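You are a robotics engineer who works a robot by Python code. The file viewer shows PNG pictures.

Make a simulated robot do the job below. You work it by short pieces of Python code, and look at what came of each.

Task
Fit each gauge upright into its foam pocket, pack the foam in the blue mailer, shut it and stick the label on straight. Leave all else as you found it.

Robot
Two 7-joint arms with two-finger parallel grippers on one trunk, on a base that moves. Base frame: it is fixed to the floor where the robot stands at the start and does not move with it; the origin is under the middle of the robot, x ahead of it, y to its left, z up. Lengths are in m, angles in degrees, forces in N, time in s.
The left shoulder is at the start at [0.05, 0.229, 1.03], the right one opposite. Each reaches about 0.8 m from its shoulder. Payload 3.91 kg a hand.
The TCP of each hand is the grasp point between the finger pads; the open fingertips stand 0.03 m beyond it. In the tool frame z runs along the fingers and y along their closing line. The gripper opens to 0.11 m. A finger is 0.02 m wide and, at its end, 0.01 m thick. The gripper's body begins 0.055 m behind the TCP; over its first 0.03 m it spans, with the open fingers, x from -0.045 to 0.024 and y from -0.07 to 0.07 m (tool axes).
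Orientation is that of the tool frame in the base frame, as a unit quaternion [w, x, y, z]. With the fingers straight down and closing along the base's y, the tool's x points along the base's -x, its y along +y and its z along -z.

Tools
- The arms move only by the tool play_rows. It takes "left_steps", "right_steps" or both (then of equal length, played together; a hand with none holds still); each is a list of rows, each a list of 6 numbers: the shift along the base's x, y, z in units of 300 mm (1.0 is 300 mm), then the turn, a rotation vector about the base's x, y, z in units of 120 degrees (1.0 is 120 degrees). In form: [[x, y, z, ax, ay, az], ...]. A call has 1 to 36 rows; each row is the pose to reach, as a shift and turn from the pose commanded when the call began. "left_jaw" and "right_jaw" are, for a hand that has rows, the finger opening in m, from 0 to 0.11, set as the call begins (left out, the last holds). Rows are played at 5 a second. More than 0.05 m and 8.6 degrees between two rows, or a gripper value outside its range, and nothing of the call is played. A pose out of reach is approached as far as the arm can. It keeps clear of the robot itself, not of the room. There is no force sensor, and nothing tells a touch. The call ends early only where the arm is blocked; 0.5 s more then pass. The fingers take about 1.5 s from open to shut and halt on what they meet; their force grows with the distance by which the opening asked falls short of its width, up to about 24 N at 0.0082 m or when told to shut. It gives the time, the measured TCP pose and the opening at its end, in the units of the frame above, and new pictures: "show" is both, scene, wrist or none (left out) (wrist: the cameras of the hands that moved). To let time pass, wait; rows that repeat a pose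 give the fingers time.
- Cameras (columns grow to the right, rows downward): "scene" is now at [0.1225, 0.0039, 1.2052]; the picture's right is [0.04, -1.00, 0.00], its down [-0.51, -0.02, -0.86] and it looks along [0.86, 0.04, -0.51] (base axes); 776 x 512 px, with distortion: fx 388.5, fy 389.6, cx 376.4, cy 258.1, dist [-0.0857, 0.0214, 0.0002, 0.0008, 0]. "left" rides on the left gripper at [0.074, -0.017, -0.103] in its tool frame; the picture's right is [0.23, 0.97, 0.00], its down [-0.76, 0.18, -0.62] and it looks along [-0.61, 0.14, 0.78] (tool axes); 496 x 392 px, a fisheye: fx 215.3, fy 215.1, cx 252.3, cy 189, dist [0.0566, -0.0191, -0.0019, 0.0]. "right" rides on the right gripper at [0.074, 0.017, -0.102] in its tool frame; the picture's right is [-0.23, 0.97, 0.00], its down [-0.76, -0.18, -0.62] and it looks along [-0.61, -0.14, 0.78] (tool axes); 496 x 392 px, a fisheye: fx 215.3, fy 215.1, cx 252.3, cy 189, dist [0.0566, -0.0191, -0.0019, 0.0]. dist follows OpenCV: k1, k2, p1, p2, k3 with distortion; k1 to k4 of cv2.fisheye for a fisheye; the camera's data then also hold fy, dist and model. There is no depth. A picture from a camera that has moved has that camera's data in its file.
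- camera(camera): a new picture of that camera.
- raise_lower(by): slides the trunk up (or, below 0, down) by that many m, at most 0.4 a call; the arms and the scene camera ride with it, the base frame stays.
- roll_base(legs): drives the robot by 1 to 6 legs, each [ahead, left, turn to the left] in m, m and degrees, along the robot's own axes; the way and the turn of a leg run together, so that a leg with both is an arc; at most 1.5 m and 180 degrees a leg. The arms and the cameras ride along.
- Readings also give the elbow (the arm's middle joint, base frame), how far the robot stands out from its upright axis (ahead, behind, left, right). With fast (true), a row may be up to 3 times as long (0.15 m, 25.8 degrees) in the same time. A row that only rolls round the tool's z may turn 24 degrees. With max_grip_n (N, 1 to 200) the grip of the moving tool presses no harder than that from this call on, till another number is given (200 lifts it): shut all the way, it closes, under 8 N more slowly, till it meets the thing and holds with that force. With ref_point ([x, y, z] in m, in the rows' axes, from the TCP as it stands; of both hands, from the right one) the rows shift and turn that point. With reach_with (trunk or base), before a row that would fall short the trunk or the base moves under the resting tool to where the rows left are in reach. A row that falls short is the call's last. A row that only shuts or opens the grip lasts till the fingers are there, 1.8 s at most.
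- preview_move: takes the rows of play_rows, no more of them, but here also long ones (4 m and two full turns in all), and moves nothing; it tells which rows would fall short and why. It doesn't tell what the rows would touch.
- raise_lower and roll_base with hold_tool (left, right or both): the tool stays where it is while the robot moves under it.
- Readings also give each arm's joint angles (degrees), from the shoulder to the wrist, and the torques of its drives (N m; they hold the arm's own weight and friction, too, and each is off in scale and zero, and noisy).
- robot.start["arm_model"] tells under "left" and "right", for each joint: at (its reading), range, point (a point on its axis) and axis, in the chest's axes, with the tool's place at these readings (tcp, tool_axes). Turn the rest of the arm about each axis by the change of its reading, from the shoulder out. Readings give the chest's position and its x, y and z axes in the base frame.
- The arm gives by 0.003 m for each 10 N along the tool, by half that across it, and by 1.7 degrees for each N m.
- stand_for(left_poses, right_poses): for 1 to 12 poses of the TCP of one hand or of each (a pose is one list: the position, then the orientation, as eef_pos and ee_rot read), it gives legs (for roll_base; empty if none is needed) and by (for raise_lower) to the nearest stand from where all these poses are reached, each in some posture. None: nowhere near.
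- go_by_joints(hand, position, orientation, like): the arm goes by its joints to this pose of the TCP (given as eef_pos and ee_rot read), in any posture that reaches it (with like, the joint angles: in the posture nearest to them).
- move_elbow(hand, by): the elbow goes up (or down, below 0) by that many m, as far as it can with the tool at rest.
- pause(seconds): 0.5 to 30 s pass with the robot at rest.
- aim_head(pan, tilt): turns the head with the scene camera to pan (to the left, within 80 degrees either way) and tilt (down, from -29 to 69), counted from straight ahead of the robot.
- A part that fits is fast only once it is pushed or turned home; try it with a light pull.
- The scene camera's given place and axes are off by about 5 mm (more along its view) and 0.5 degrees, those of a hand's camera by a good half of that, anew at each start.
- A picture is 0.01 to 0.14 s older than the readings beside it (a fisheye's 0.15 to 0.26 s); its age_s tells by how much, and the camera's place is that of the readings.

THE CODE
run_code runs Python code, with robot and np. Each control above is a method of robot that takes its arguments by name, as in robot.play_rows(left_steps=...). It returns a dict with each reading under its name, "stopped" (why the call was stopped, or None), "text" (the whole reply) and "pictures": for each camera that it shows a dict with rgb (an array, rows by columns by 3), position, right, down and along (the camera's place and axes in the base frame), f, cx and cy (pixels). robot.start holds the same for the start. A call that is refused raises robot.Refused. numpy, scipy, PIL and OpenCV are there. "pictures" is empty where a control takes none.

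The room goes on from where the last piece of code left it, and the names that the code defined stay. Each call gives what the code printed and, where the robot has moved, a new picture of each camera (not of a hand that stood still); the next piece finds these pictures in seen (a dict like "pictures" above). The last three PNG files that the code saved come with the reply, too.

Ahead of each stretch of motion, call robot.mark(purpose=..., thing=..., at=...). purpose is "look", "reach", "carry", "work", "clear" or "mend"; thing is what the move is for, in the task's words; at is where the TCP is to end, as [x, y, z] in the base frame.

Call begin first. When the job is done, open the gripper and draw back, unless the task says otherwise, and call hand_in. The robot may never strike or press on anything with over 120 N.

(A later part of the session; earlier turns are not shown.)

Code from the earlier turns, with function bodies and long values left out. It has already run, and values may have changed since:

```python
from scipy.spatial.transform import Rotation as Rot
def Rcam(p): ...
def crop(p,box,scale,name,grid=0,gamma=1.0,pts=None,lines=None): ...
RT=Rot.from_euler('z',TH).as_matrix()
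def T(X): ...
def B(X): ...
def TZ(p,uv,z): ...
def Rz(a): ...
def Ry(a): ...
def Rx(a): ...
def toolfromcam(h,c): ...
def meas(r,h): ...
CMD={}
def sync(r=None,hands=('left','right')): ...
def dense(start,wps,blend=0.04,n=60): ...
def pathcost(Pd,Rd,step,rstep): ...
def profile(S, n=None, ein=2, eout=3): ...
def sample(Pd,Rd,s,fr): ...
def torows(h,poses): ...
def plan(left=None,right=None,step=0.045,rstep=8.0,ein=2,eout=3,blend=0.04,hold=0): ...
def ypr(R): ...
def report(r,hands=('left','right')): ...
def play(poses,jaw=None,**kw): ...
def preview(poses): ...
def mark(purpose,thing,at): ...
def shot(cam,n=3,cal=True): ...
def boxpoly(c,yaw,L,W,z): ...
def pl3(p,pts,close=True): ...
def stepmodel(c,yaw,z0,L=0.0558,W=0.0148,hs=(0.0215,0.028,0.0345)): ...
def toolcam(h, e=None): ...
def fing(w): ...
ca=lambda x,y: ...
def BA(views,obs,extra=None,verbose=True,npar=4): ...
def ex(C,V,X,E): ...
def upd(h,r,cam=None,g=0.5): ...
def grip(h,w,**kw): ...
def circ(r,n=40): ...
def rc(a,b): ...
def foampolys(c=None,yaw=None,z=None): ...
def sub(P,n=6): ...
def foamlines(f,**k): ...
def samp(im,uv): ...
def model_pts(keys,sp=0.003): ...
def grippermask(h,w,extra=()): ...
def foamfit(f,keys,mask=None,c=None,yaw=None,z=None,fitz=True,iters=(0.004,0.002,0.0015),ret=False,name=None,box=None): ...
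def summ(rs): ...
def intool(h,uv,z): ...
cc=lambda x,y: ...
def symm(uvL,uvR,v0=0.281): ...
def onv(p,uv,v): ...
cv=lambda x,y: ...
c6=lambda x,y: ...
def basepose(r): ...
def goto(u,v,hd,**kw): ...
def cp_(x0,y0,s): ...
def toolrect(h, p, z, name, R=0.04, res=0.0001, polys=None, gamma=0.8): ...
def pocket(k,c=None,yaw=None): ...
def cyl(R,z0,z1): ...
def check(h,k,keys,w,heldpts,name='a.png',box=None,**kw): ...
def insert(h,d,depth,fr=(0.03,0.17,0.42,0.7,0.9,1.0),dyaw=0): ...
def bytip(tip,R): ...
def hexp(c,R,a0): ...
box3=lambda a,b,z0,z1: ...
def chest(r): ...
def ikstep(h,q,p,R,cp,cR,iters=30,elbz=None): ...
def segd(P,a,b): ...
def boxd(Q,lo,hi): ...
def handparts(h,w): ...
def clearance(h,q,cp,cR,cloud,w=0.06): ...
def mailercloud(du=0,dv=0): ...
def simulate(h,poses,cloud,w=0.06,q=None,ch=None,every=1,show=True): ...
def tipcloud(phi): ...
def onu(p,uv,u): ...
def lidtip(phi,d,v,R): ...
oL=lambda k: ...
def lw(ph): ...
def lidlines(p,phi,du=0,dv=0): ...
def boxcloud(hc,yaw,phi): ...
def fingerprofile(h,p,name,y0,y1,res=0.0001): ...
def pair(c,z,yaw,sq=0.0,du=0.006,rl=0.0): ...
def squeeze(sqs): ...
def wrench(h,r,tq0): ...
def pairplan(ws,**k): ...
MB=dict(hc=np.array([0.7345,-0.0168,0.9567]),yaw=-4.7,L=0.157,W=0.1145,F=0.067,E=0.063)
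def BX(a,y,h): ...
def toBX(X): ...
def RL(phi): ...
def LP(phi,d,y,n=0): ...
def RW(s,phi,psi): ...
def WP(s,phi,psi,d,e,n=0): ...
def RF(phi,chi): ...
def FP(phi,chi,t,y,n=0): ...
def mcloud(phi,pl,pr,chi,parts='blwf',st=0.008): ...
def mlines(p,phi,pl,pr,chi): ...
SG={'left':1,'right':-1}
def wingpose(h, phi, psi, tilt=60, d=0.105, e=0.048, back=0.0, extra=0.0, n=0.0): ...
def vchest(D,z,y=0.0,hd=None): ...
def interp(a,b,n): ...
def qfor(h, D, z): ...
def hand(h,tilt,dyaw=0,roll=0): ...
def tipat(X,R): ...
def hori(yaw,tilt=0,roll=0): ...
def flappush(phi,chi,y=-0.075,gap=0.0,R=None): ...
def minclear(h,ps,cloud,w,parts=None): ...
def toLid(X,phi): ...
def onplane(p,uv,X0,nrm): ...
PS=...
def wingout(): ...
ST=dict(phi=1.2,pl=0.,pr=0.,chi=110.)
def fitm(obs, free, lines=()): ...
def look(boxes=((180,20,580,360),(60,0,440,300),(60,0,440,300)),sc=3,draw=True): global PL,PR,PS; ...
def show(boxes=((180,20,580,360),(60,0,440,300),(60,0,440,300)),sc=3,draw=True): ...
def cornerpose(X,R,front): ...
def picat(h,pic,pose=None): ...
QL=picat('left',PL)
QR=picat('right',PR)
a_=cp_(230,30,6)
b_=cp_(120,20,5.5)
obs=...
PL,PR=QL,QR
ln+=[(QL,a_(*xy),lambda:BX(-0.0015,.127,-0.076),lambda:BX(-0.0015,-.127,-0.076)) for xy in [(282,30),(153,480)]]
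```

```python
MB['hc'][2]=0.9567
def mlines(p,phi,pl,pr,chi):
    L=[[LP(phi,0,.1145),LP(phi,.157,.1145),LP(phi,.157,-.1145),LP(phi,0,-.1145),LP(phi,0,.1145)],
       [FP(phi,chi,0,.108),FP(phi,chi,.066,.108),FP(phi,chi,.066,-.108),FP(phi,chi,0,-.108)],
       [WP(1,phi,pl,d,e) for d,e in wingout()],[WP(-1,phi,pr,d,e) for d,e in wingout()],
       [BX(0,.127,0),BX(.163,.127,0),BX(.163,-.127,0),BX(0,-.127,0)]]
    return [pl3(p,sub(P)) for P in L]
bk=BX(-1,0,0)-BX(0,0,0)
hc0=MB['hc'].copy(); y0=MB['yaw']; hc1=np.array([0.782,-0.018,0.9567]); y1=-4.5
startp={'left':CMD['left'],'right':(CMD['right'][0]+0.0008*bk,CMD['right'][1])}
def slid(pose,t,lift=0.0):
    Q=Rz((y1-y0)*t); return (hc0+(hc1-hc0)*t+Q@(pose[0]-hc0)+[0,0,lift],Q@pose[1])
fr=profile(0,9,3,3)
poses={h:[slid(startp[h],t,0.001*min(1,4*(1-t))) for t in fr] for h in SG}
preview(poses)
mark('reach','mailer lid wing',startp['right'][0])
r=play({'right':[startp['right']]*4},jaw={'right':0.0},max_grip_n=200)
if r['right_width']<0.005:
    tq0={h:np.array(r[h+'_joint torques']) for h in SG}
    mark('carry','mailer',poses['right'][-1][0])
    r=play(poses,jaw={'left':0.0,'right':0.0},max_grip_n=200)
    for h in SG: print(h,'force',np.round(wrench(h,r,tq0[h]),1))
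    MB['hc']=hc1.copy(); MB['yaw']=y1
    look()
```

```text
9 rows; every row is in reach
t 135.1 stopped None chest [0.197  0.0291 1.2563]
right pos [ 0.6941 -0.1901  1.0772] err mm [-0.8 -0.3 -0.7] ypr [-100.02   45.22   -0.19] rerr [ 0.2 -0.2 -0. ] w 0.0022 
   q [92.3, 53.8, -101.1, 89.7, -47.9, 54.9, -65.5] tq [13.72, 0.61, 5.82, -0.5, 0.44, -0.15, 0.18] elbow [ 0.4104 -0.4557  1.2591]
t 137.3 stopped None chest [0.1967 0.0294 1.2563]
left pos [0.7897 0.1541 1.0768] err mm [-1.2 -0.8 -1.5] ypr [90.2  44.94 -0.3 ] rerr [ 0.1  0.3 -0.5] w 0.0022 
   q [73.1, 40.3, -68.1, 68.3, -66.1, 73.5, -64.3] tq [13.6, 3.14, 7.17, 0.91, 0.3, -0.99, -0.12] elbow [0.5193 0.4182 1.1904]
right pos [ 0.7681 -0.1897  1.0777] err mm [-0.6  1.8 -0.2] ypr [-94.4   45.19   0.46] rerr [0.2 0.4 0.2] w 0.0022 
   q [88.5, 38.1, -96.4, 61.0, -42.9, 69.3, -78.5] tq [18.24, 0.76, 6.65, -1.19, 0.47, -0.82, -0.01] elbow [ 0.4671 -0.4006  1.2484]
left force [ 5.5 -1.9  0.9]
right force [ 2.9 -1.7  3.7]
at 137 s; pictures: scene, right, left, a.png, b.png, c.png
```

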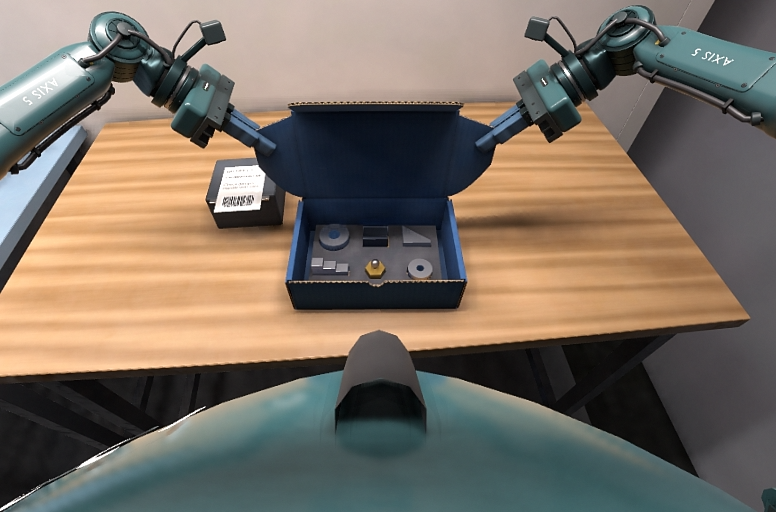

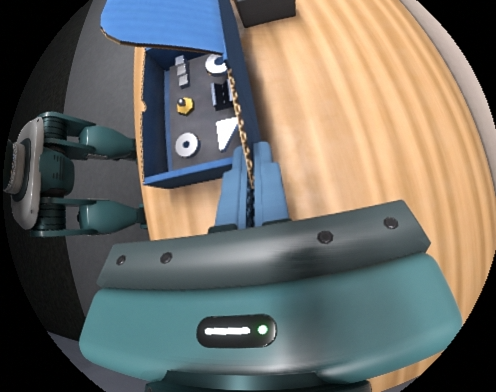

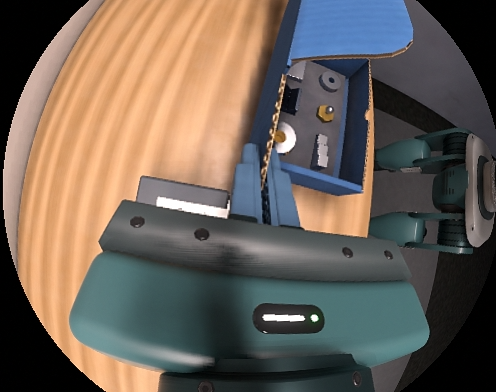

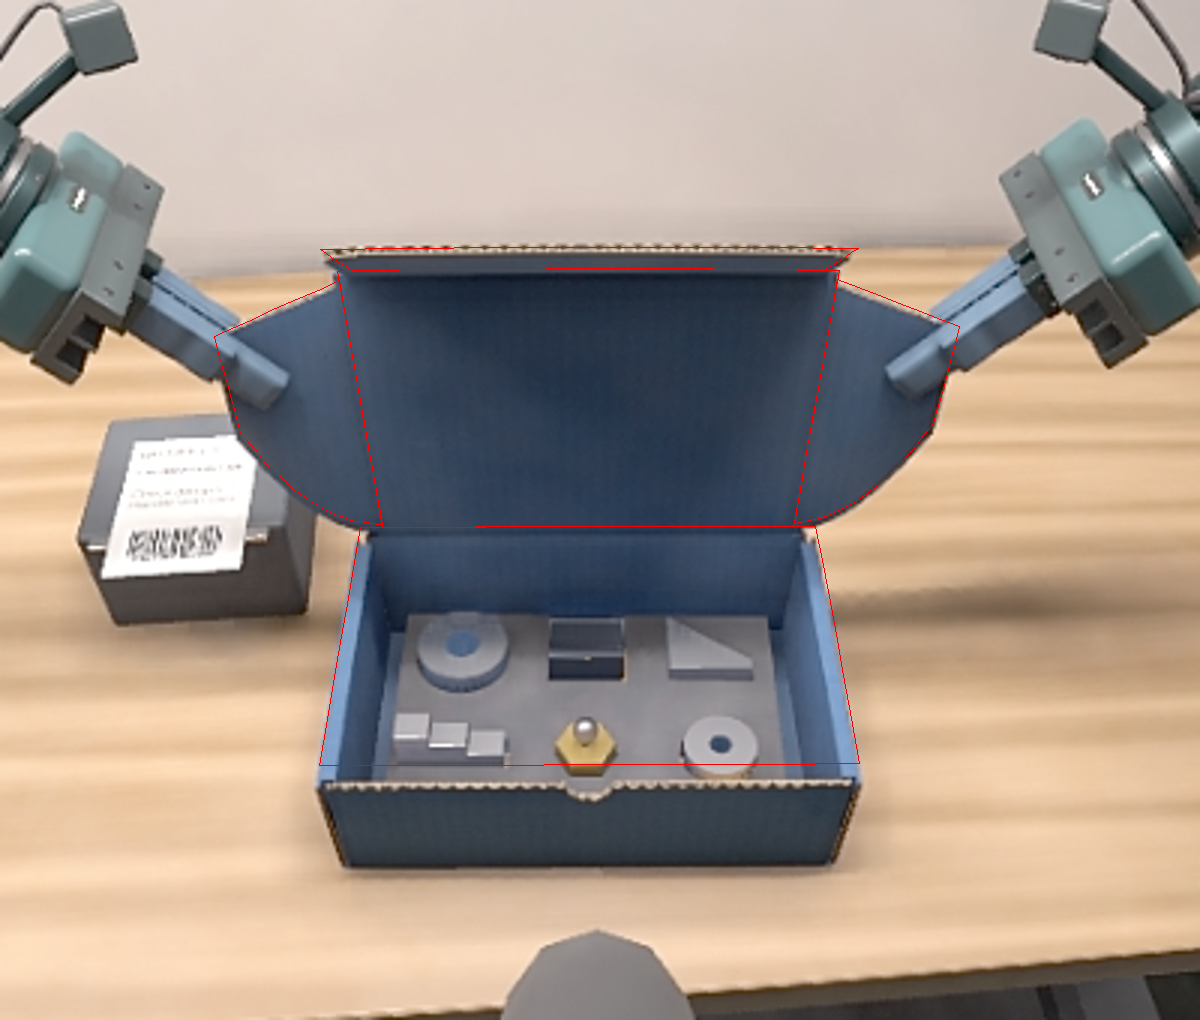

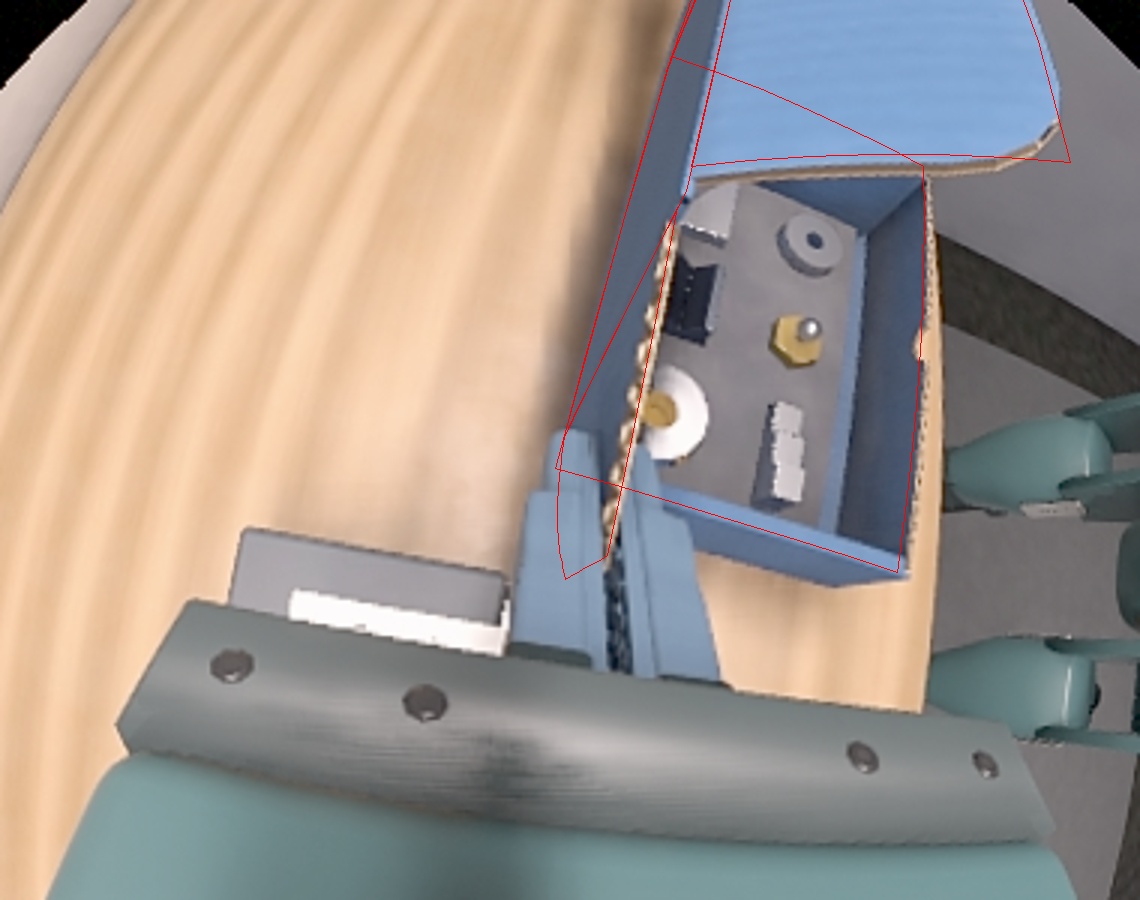

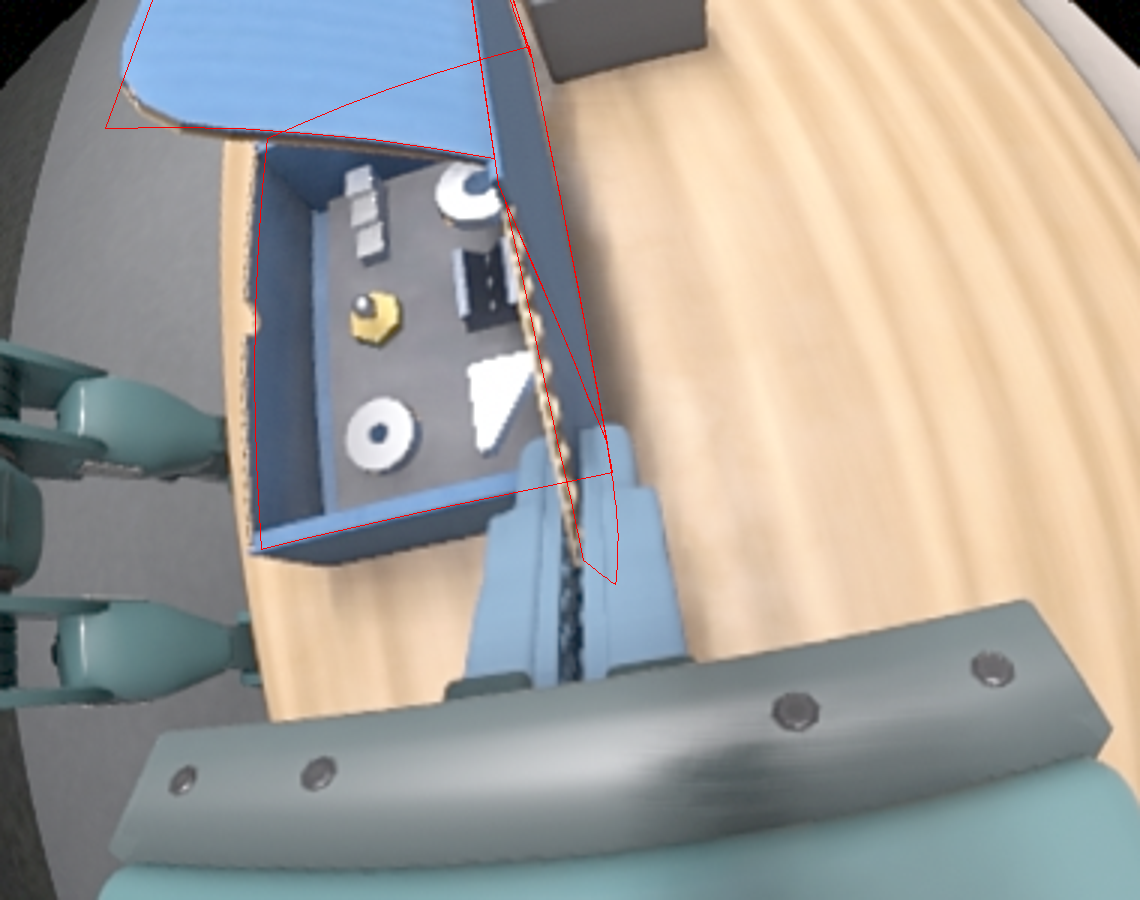

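```python
crop(PS,(275,180,480,320),5.5,'a.png',gamma=0.55,grid=10)
crop(PL,(230,30,400,220),6,'b.png',gamma=0.6,grid=10)
crop(PR,(120,20,300,220),5.5,'c.png',gamma=0.6,grid=10)
```

```text
at 137 s; pictures: a.png, b.png, c.png
```

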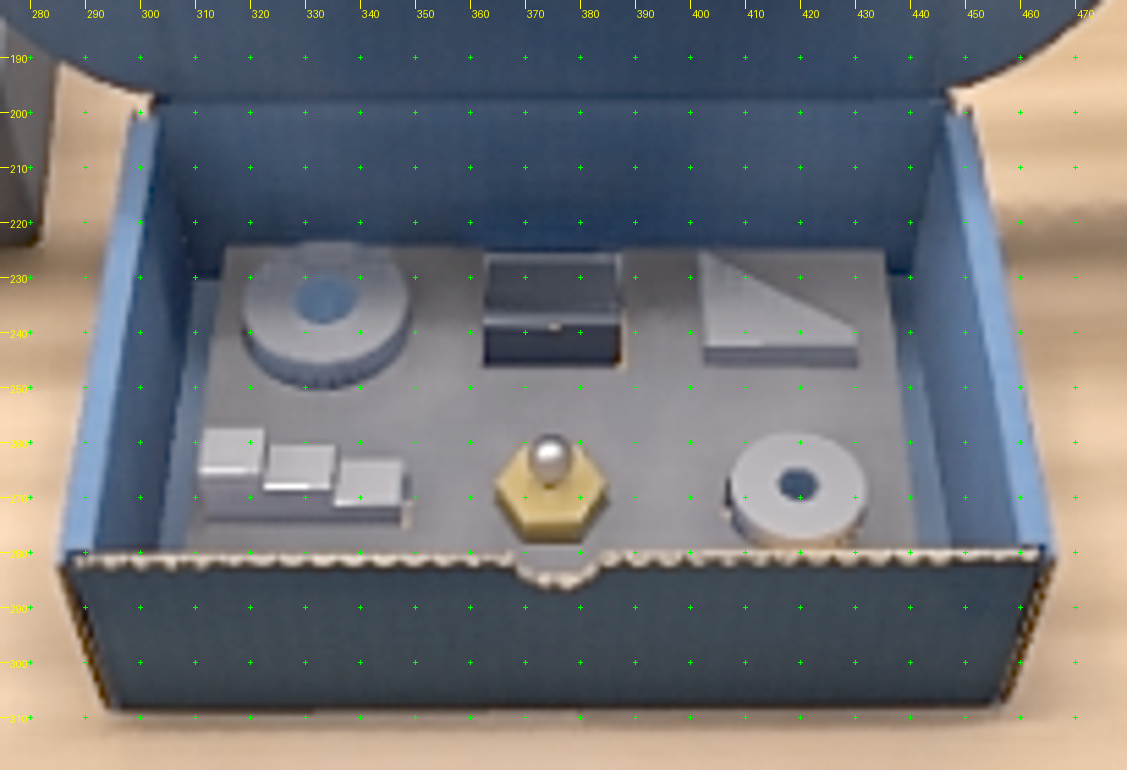

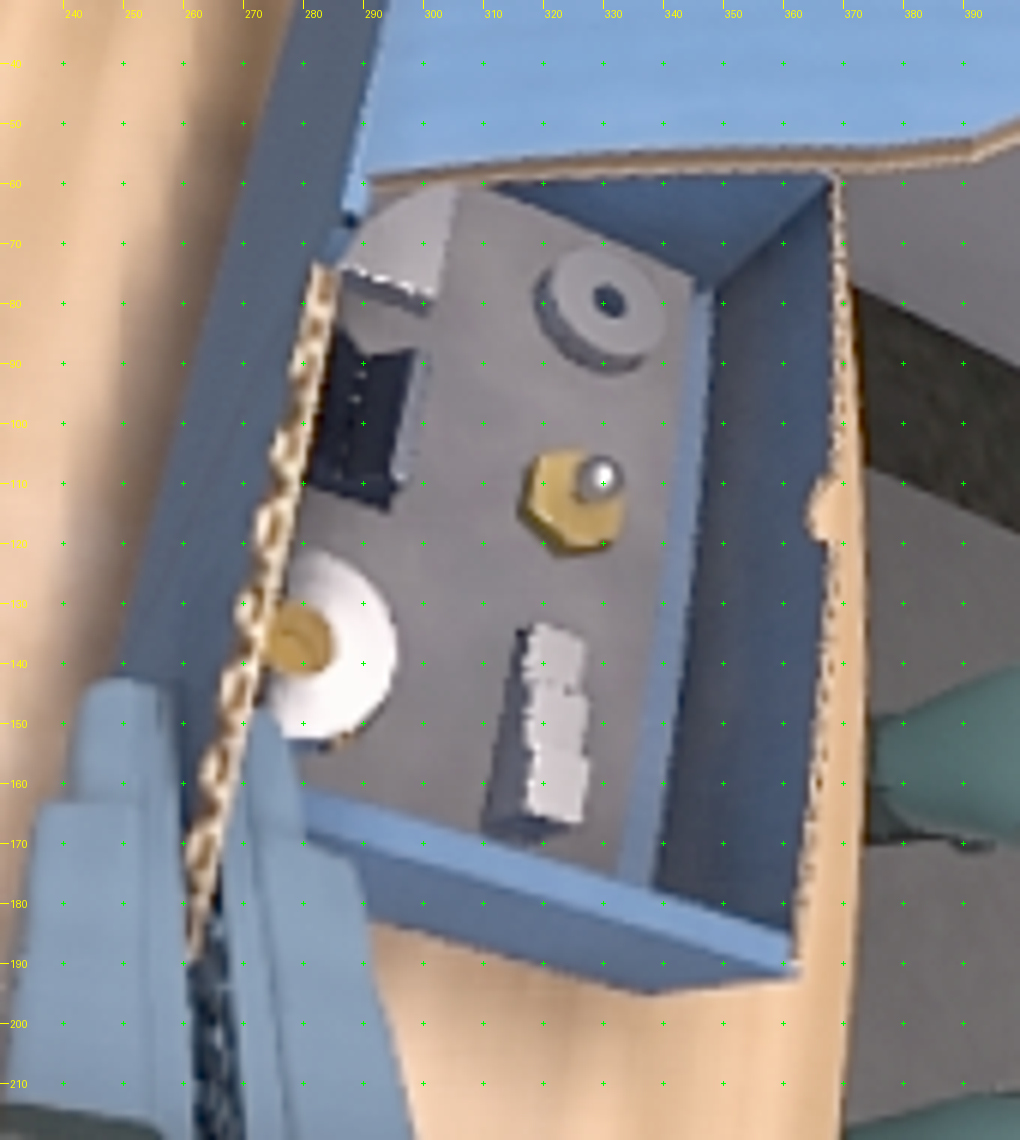

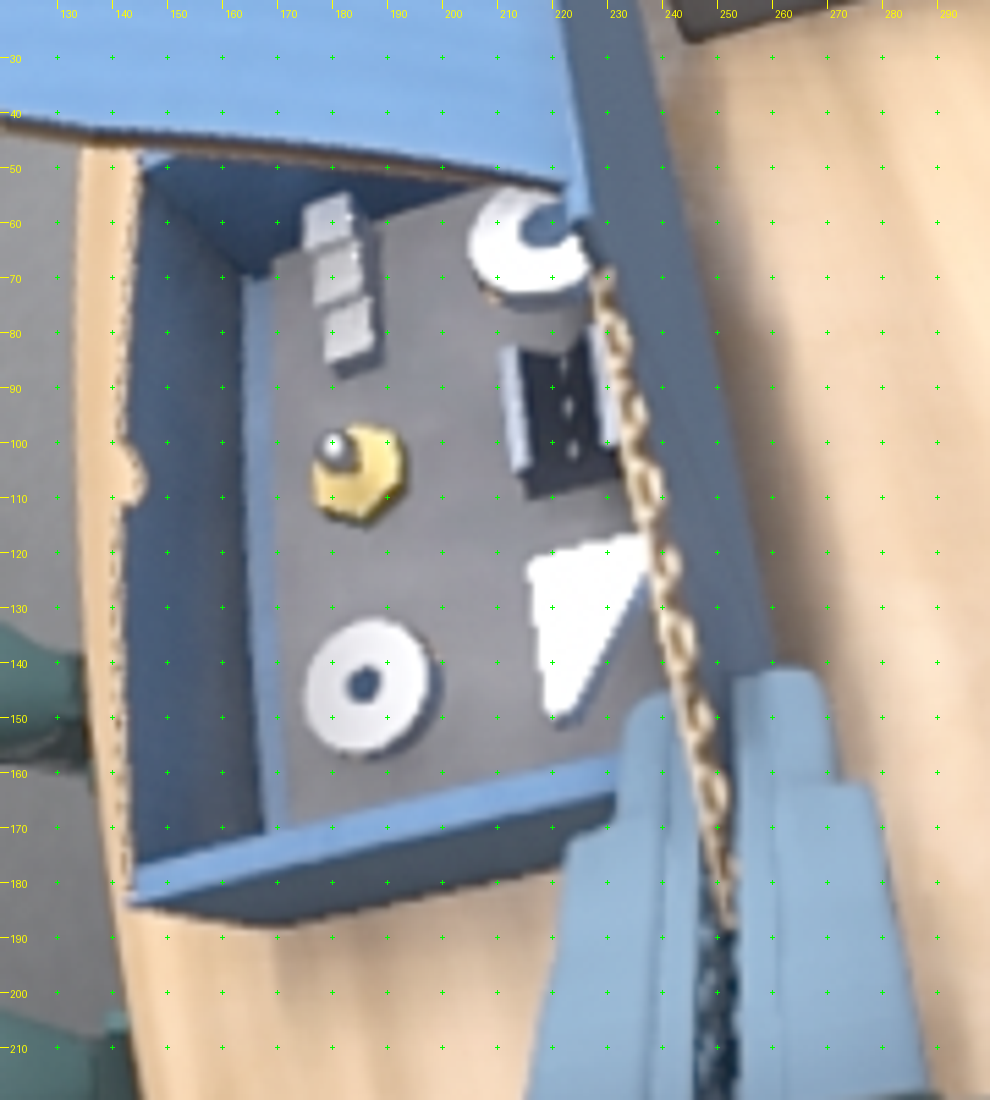

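```python
c1=cp_(275,180,5.5)
obs=[(PL,a_(797,978),lambda:BX(.163,.127,0)),(PR,b_(126,903),lambda:BX(.163,-.127,0)),(PL,a_(655,994),lambda:BX(.163,.127,-0.076)),(PR,b_(278,928),lambda:BX(.163,-.127,-0.076))]
ln=[(PL,a_(*xy),lambda:BX(.1615,.127,0),lambda:BX(.1615,-.127,0)) for xy in [(838,220),(826,680),(803,900)]]
ln+=[(PR,b_(*xy),lambda:BX(.1615,.127,0),lambda:BX(.1615,-.127,0)) for xy in [(131,300),(117,600),(127,850)]]
fitm(obs,['u','v','yaw'],ln); hb=(MB['hc'].copy(),MB['yaw'])
obs=[(PS,c1(58,568),lambda:BX(.163,.127,0)),(PS,c1(1057,559),lambda:BX(.163,-.127,0)),(PS,c1(108,711),lambda:BX(.163,.127,-0.076)),(PS,c1(1008,706),lambda:BX(.163,-.127,-0.076))]
fitm(obs,['u','v','yaw'])
for xy in [(132,110),(972,110),(150,100),(950,100)]: print(np.round(toBX(TZ(PS,c1(*xy),0.9567)),4))
```

```text
{'u': 0.7743, 'v': -0.0159, 'yaw': -4.0576} res [ 1.  -0.4  0.3 -0.3 -2.9  0.6  0.2  0.7 -0.8 -0.9 -0.9 -0.3  0.5  0.3]
{'u': 0.7708, 'v': -0.0162, 'yaw': -4.2305} res [-0.3 -1.1  0.4 -0.8 -0.3  1.1  0.2  0.7]
[-0.002   0.1268  0.    ]
[ 0.0002 -0.1261  0.    ]
[-0.0063  0.1219  0.    ]
[-0.0042 -0.12    0.    ]
at 137 s; pictures: none, as the robot has not moved
```

```python
def setMB(hc,yaw): MB['hc']=np.array(hc,float).copy(); MB['yaw']=float(yaw)
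setMB(hc1,y1); ps0={'left':5.5,'right':0.0}; REL={}
for h in SG:
    s_=SG[h]; O=LP(-0.2,0,s_*MB['W']); Q=RW(s_,-0.2,ps0[h]); REL[h]=(Q.T@(CMD[h][0]-O),Q.T@CMD[h][1]); print(h,np.round(REL[h][0],4))
hc2=np.array([0.7738,-0.016,0.9565]); y2=-4.15
def pinchpose(h,phi,psi):
    s_=SG[h]; Q=RW(s_,phi,psi); return (LP(phi,0,s_*MB['W'])+Q@REL[h][0],Q@REL[h][1])
PSI1=63.
fr=profile(0,11,2,2); poses={h:[] for h in SG}
for t in fr:
    k=min(1,t*2.2); setMB(hc1+(hc2-hc1)*k,y1+(y2-y1)*k)
    for h in SG: poses[h].append(pinchpose(h,-0.2+2.2*t,ps0[h]+(PSI1-ps0[h])*t))
clM=mcloud(2,PSI1,PSI1,54,'blf')
for h in SG: simulate(h,poses[h],clM,0.003,every=5)
preview(poses)
```

```text
left [0.0005 0.0588 0.1216]
right [-0.0001 -0.0595  0.1212]
0 [0.787 0.155 1.078] e0.000 q [ 73  42 -68  72 -67  70 -60] elb [0.51 0.43 1.19] {'t+': 0.028, 't-': 0.031, 'f+': 0.043}
5 [0.748 0.148 1.077] e0.000 q [ 73  55 -76 103 -94  47  -9] elb [0.47 0.48 1.2 ] {'t+': 0.029, 't-': 0.03, 'f+': 0.045}
10 [0.728 0.129 1.076] e0.000 q [  70   52  -76  117 -133   58   45] elb [0.48 0.47 1.19] {'t+': 0.031, 't-': 0.031, 'body': 0.037}
0 [ 0.764 -0.191  1.078] e0.000 q [ 89  41 -97  66 -44  65 -75] elb [ 0.46 -0.41  1.25] {'t-': 0.032, 't+': 0.034, 'f-': 0.048}
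5 [ 0.726 -0.176  1.077] e0.000 q [ 104   52 -117  101  -70   28  -21] elb [ 0.41 -0.45  1.3 ] {'t-': 0.03, 't+': 0.03, 'f-': 0.046}
10 [ 0.706 -0.153  1.076] e0.000 q [ 105   49 -118  117 -133   41   64] elb [ 0.42 -0.44  1.3 ] {'t-': 0.031, 't+': 0.031, 'body': 0.037}
11 rows; every row is in reach
at 137 s; pictures: scene
```

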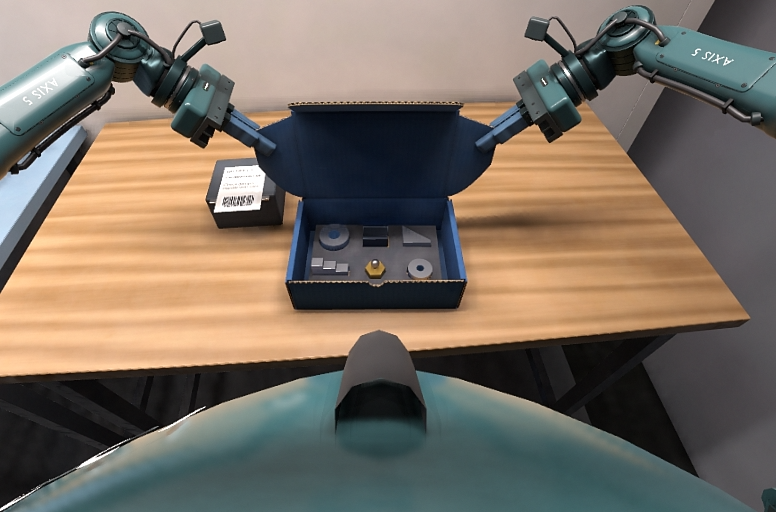

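```python
fr=profile(0,15,2,2); poses={h:[] for h in SG}
for t in fr:
    k=min(1,t*2.2); setMB(hc1+(hc2-hc1)*k,y1+(y2-y1)*k)
    for h in SG: poses[h].append(pinchpose(h,-0.2+2.2*t,ps0[h]+(PSI1-ps0[h])*t))
mark('work','mailer lid wings',poses['right'][-1][0])
r=play(poses)
ST.update(phi=2.,pl=PSI1,pr=PSI1,chi=54.)
look()
```

```text
t 140.6 stopped None chest [0.1978 0.0291 1.2548]
left pos [0.7261 0.1292 1.0746] err mm [-1.8 -0.2 -1.6] ypr [148.27  47.38   1.17] rerr [-0.3 -0.5 -0.3] w 0.0022 
   q [70.3, 52.6, -76.6, 117.8, -133.9, 57.1, 44.8] tq [9.38, 2.55, 7.32, 0.91, -0.23, -0.26, -0.12] elbow [0.4746 0.4729 1.1903]
right pos [ 0.7064 -0.154   1.0773] err mm [-0.1 -1.1  1.5] ypr [-157.27   47.36   -1.15] rerr [ 0.2 -0.5  0. ] w 0.0022 
   q [102.4, 50.0, -114.6, 117.2, -133.7, 41.9, 62.9] tq [13.02, -1.3, 5.41, -0.56, -0.17, -0.22, 0.21] elbow [ 0.4198 -0.4426  1.2922]
at 141 s; pictures: scene, right, left, a.png, b.png, c.png
```

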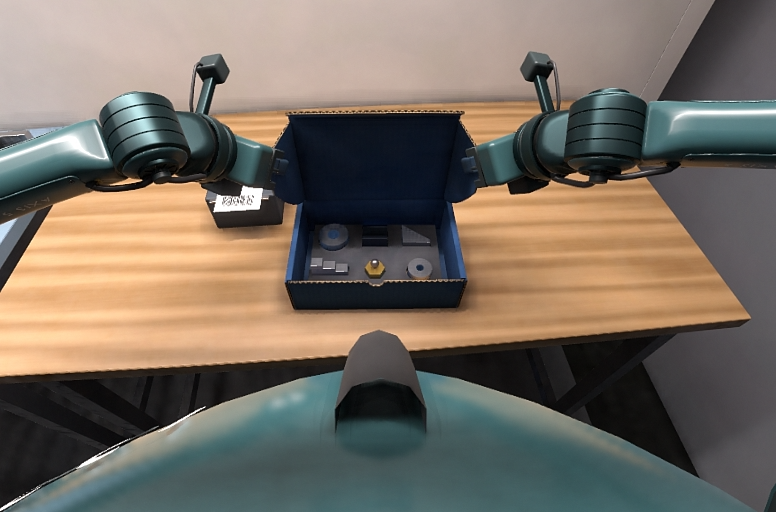

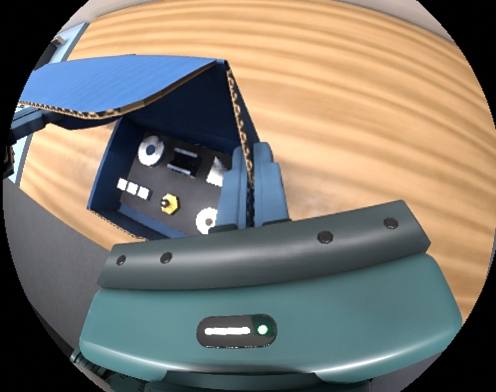

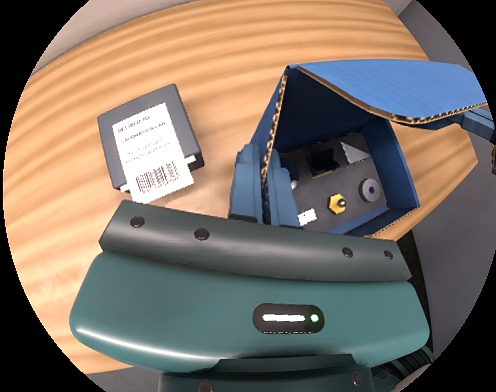

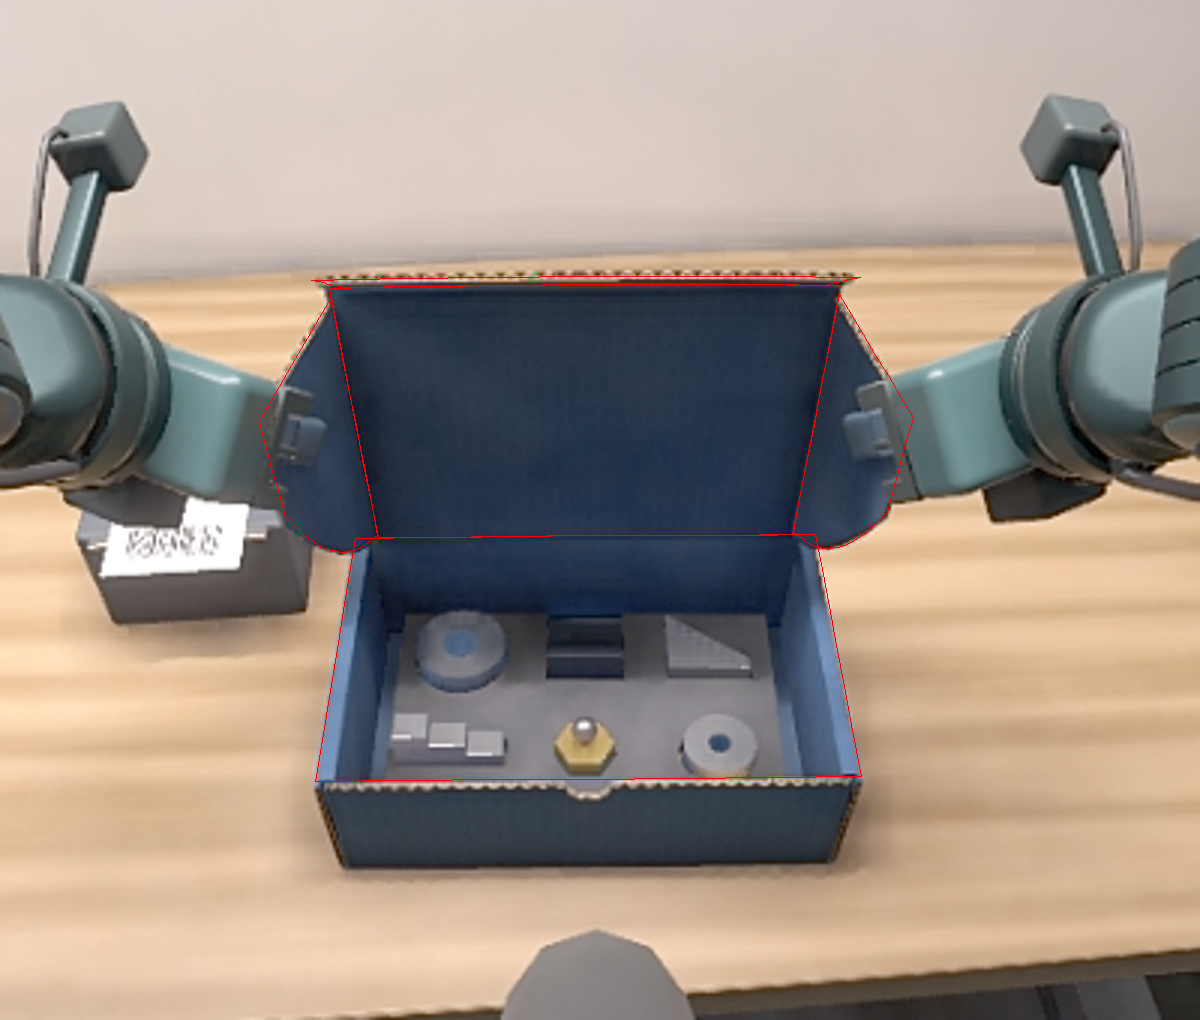

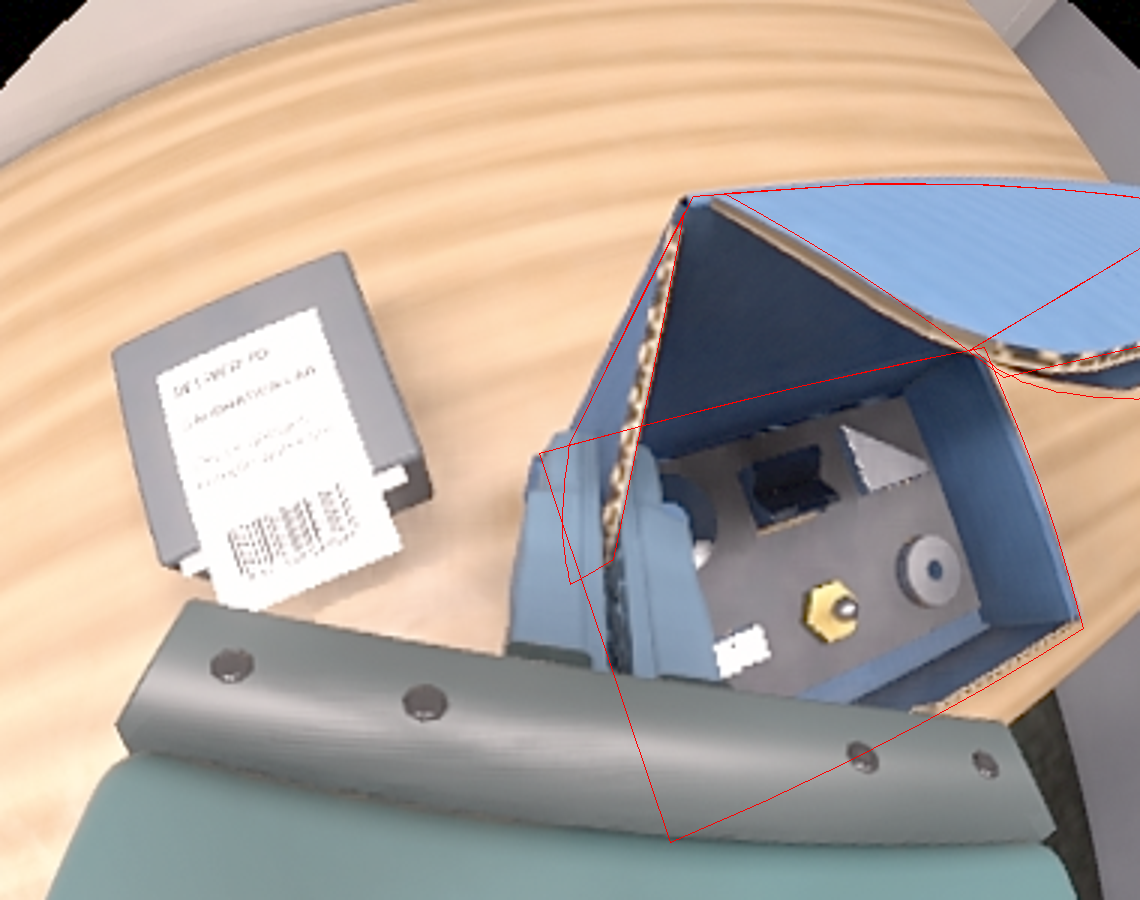

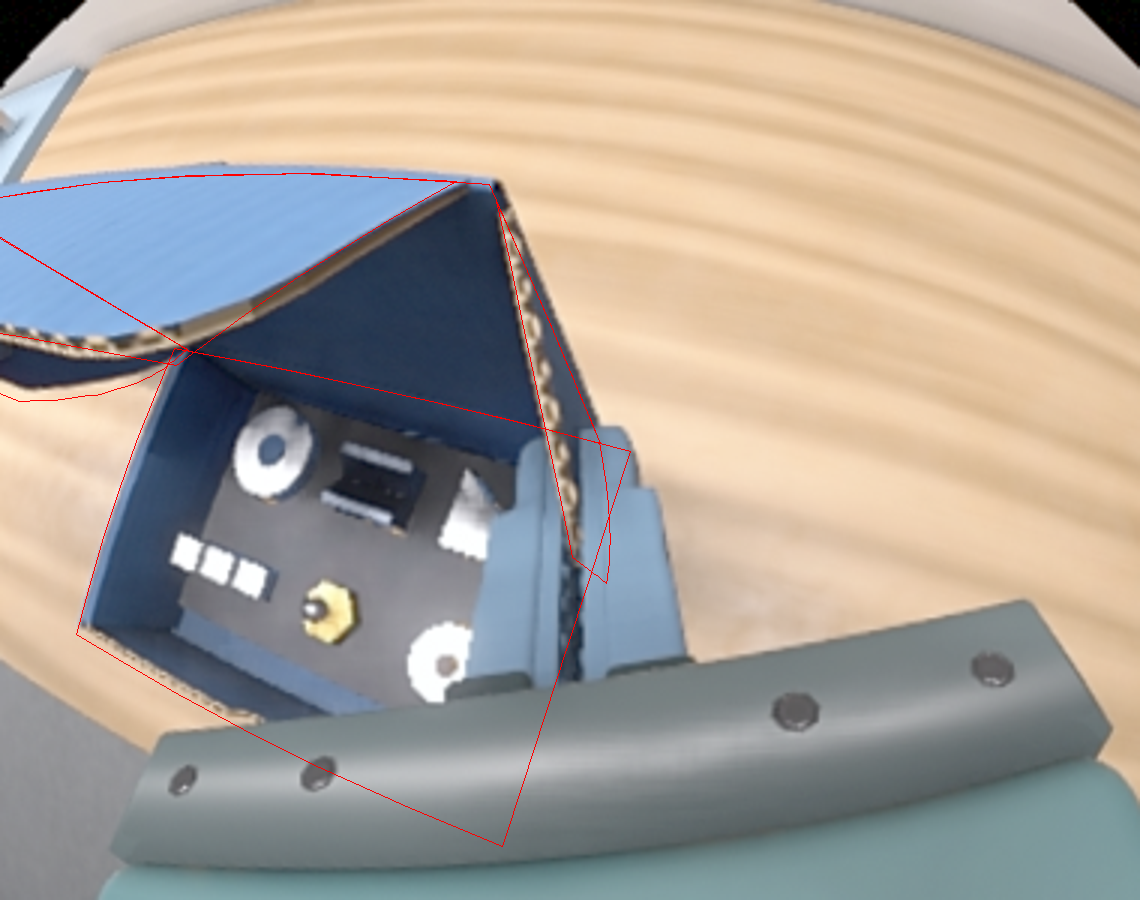

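```python
PLAB=PL; PSLAB=PS
PSI2=75.
def pushpose(h,phi,psi,yawrel,half,tilt=45.,d=0.107,e=0.0307,extra=0.0):
    s_=SG[h]; R=hand(h,tilt,yawrel)
    X=WP(s_,phi,psi,d,e,0.0013-extra)
    return (X-R@np.array([0.01,-s_*half,0.03]),R)
for h in SG:
    a=pinchpose(h,2,PSI2); b=pushpose(h,2,PSI2,PSI2,0.0013,47); print(np.round((a[0]-b[0])*1000,1),np.round(np.degrees(Rot.from_matrix(a[1]@b[1].T).as_rotvec()),1))
p1={h:[pinchpose(h,2,ps) for ps in (66,70,73.5,PSI2)] for h in SG}
WJ=0.038
tab=[(2,77,74,0.009,47),(2,81,70,0.019,46.5),(2.5,86,63,0.019,46),(3,91,55.5,0.019,45.5),(4,95,48,0.019,45),(5,98,40.5,0.019,45),(6,99,33,0.019,45),(7.5,99,25.5,0.019,45),(9,99,18,0.019,45),(10,99,12,0.019,45),(10.5,99,9,0.019,45)]
p2={h:[pushpose(h,*x) for x in tab] for h in SG}
def partclear(h,pose,cloud,w):
    Q=(cloud-pose[0])@pose[1]; return {k:round(float(boxd(Q,lo,hi).min()),4) for k,(lo,hi) in handparts(h,w).items()}
for x,pp in zip(tab,p2['left']):
    cw=partclear('left',pp,mcloud(x[0],x[1]-3,x[1]-3,54,'L'),2*x[3]); cf=partclear('left',pp,mcloud(x[0],0,0,54,'blf'),2*x[3])
    print(x,'front finger-wing',cw['t+'],cw['f+'],'other',min(cf.items(),key=lambda k:k[1]))
for ph in (20,30,40,50,58):
    pp=pushpose('left',ph,99,5,0.019); cw=partclear('left',pp,mcloud(ph,96,96,54,'L'),WJ); cf=partclear('left',pp,mcloud(ph,0,0,54,'blf'),WJ)
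    print(ph,cw['t+'],cw['f+'],sorted(cf.items(),key=lambda k:k[1])[:3])
pp={h:p1[h]+p2[h] for h in SG}
for h in SG: simulate(h,pp[h],mcloud(5,0,0,54,'b'),WJ,every=3)
preview(pp)
```

```text
[0.3 0.3 0.5] [ 0.7 -0.2 -0.3]
[-0.6  0.2  0.1] [-0.7 -0.1 -0.1]
(2, 77, 74, 0.009, 47) front finger-wing 0.0182 0.0181 other ('t-', 0.0307)
(2, 81, 70, 0.019, 46.5) front finger-wing 0.0339 0.0336 other ('t-', 0.0304)
(2.5, 86, 63, 0.019, 46) front finger-wing 0.0273 0.0269 other ('t-', 0.0288)
(3, 91, 55.5, 0.019, 45.5) front finger-wing 0.0208 0.0203 other ('t-', 0.0264)
(4, 95, 48, 0.019, 45) front finger-wing 0.0154 0.0149 other ('t-', 0.0244)
(5, 98, 40.5, 0.019, 45) front finger-wing 0.011 0.0106 other ('t-', 0.0227)
(6, 99, 33, 0.019, 45) front finger-wing 0.0079 0.0078 other ('t-', 0.0216)
(7.5, 99, 25.5, 0.019, 45) front finger-wing 0.0061 0.0065 other ('t-', 0.0208)
(9, 99, 18, 0.019, 45) front finger-wing 0.0049 0.0086 other ('t-', 0.0204)
(10, 99, 12, 0.019, 45) front finger-wing 0.0047 0.0117 other ('t-', 0.02)
(10.5, 99, 9, 0.019, 45) front finger-wing 0.0047 0.0134 other ('t-', 0.0198)
20 0.0034 0.0168 [('f-', 0.0172), ('t-', 0.019), ('body', 0.0446)]
30 0.001 0.0174 [('f-', 0.017), ('t-', 0.0184), ('f+', 0.0427)]
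40 0.0034 0.0176 [('f-', 0.016), ('t-', 0.0179), ('f+', 0.0357)]
50 0.0047 0.0171 [('f-', 0.0162), ('t-', 0.0176), ('f+', 0.0294)]
58 0.0067 0.0163 [('f-', 0.0167), ('t-', 0.0167), ('t+', 0.017)]
0 [0.726 0.127 1.076] e0.000 q [  70   51  -76  119 -136   61   49] elb [0.48 0.47 1.19] {'t+': 0.092, 't-': 0.095, 'f+': 0.106}
3 [0.723 0.118 1.076] e0.000 q [  70   47  -76  120 -143   71   61] elb [0.5  0.45 1.18] {'t+': 0.092, 't-': 0.094, 'f+': 0.107}
6 [0.713 0.103 1.076] e0.000 q [  71   48  -77  119 -135   62   50] elb [0.49 0.45 1.19] {'t-': 0.091, 't+': 0.095, 'f-': 0.107}
9 [0.71  0.11  1.075] e0.000 q [  74   54  -80  113 -108   47   13] elb [0.48 0.48 1.2 ] {'t-': 0.09, 't+': 0.092, 'f-': 0.106}
12 [0.71  0.121 1.072] e0.000 q [ 74  54 -77 102 -78  51 -32] elb [0.48 0.48 1.2 ] {'t-': 0.087, 't+': 0.087, 'f+': 0.102}
14 [0.711 0.125 1.07 ] e0.000 q [ 73  52 -75  96 -70  57 -46] elb [0.48 0.47 1.2 ] {'t+': 0.086, 't-': 0.086, 'f+': 0.101}
0 [ 0.705 -0.15   1.076] e0.000 q [ 102   49 -114  118 -135   46   67] elb [ 0.43 -0.44  1.29] {'t-': 0.091, 't+': 0.095, 'f-': 0.106}
3 [ 0.703 -0.141  1.076] e0.000 q [ 100   45 -111  119 -139   56   79] elb [ 0.44 -0.43  1.29] {'t-': 0.092, 't+': 0.093, 'f-': 0.106}
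6 [ 0.697 -0.125  1.076] e0.000 q [ 102   46 -113  119 -133   45   67] elb [ 0.44 -0.43  1.29] {'t+': 0.091, 't-': 0.095, 'f+': 0.107}
9 [ 0.693 -0.131  1.075] e0.000 q [ 113   47 -127  112  -99   22   21] elb [ 0.42 -0.44  1.33] {'t+': 0.09, 't-': 0.092, 'f+': 0.106}
12 [ 0.691 -0.142  1.072] e0.000 q [  96   52 -107  101  -60   38  -41] elb [ 0.41 -0.45  1.27] {'t+': 0.087, 't-': 0.087, 'f-': 0.102}
14 [ 0.691 -0.146  1.07 ] e0.000 q [  93   51 -103   95  -53   47  -55] elb [ 0.42 -0.45  1.26] {'t-': 0.086, 't+': 0.086, 'f-': 0.101}
15 rows; every row is in reach
at 141 s; pictures: scene
```

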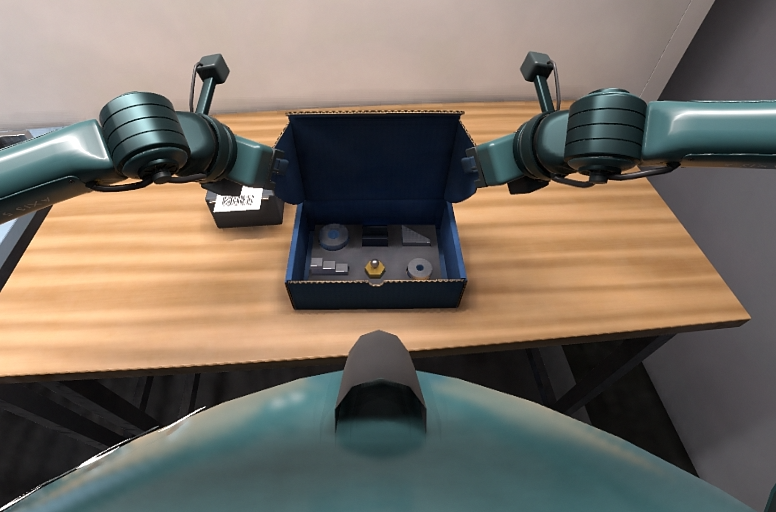

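```python
WJ=0.044; hf=WJ/2
tab=[(2,77,74,0.009,47),(2,81,71,0.020,46.5),(2.5,85,65,hf,46),(3,89,59,hf,45.5),(3.5,93,53,hf,45),(4,96,47,hf,45),(5,98,41,hf,45),(6,99,35,hf,45),(7,99,28,hf,45),(8,99,21,hf,45),(9,99,15,hf,45),(10,99,10,hf,45),(10.5,99,8,hf,45)]
p2={h:[pushpose(h,*x) for x in tab] for h in SG}
mark('work','mailer lid wings',p2['right'][-1][0])
r=play(p1)
r=play(p2,jaw={'left':WJ,'right':WJ})
ST.update(phi=10.5,pl=96.,pr=96.)
look()
```

```text
t 141.7 stopped None chest [0.196  0.0286 1.2574]
left pos [0.7221 0.1182 1.0762] err mm [-0.4 -0.1  0.1] ypr [160.47  47.23   0.5 ] rerr [-0.3 -0.2 -0.1] w 0.0022 
   q [68.8, 46.9, -76.1, 119.7, -143.8, 69.9, 60.8] tq [9.48, 2.27, 6.03, 1.22, -0.3, -0.01, -0.06] elbow [0.4948 0.4461 1.1804]
right pos [ 0.7029 -0.1405  1.0759] err mm [0.  0.5 0.2] ypr [-169.26   47.2    -0.57] rerr [ 0.2 -0.2  0. ] w 0.0022 
   q [99.6, 44.8, -111.6, 119.1, -140.1, 55.9, 79.6] tq [12.55, -1.07, 5.47, 0.01, -0.11, -0.29, 0.11] elbow [ 0.4409 -0.4263  1.2889]
t 144.8 stopped None chest [0.1971 0.0288 1.2559]
left pos [0.7071 0.1257 1.0684] err mm [-1.5  0.7 -1.9] ypr [93.93 45.13 -0.02] rerr [-0.1  0.   0.1] w 0.0438 
   q [71.0, 51.7, -73.6, 96.5, -70.3, 58.5, -46.8] tq [9.7, 1.03, 6.45, 2.11, 0.51, -0.57, -0.09] elbow [0.4817 0.4686 1.1955]
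right pos [ 0.6886 -0.1459  1.0698] err mm [-0.3  0.2 -0.5] ypr [-102.19   44.98    0.08] rerr [ 0.   0.1 -0. ] w 0.0439 
   q [92.2, 51.1, -102.2, 95.2, -52.9, 47.6, -56.0] tq [14.73, -0.85, 6.74, 0.16, 0.56, -0.51, 0.14] elbow [ 0.4188 -0.4496  1.2593]
at 145 s; pictures: scene, right, left, a.png, b.png, c.png
```

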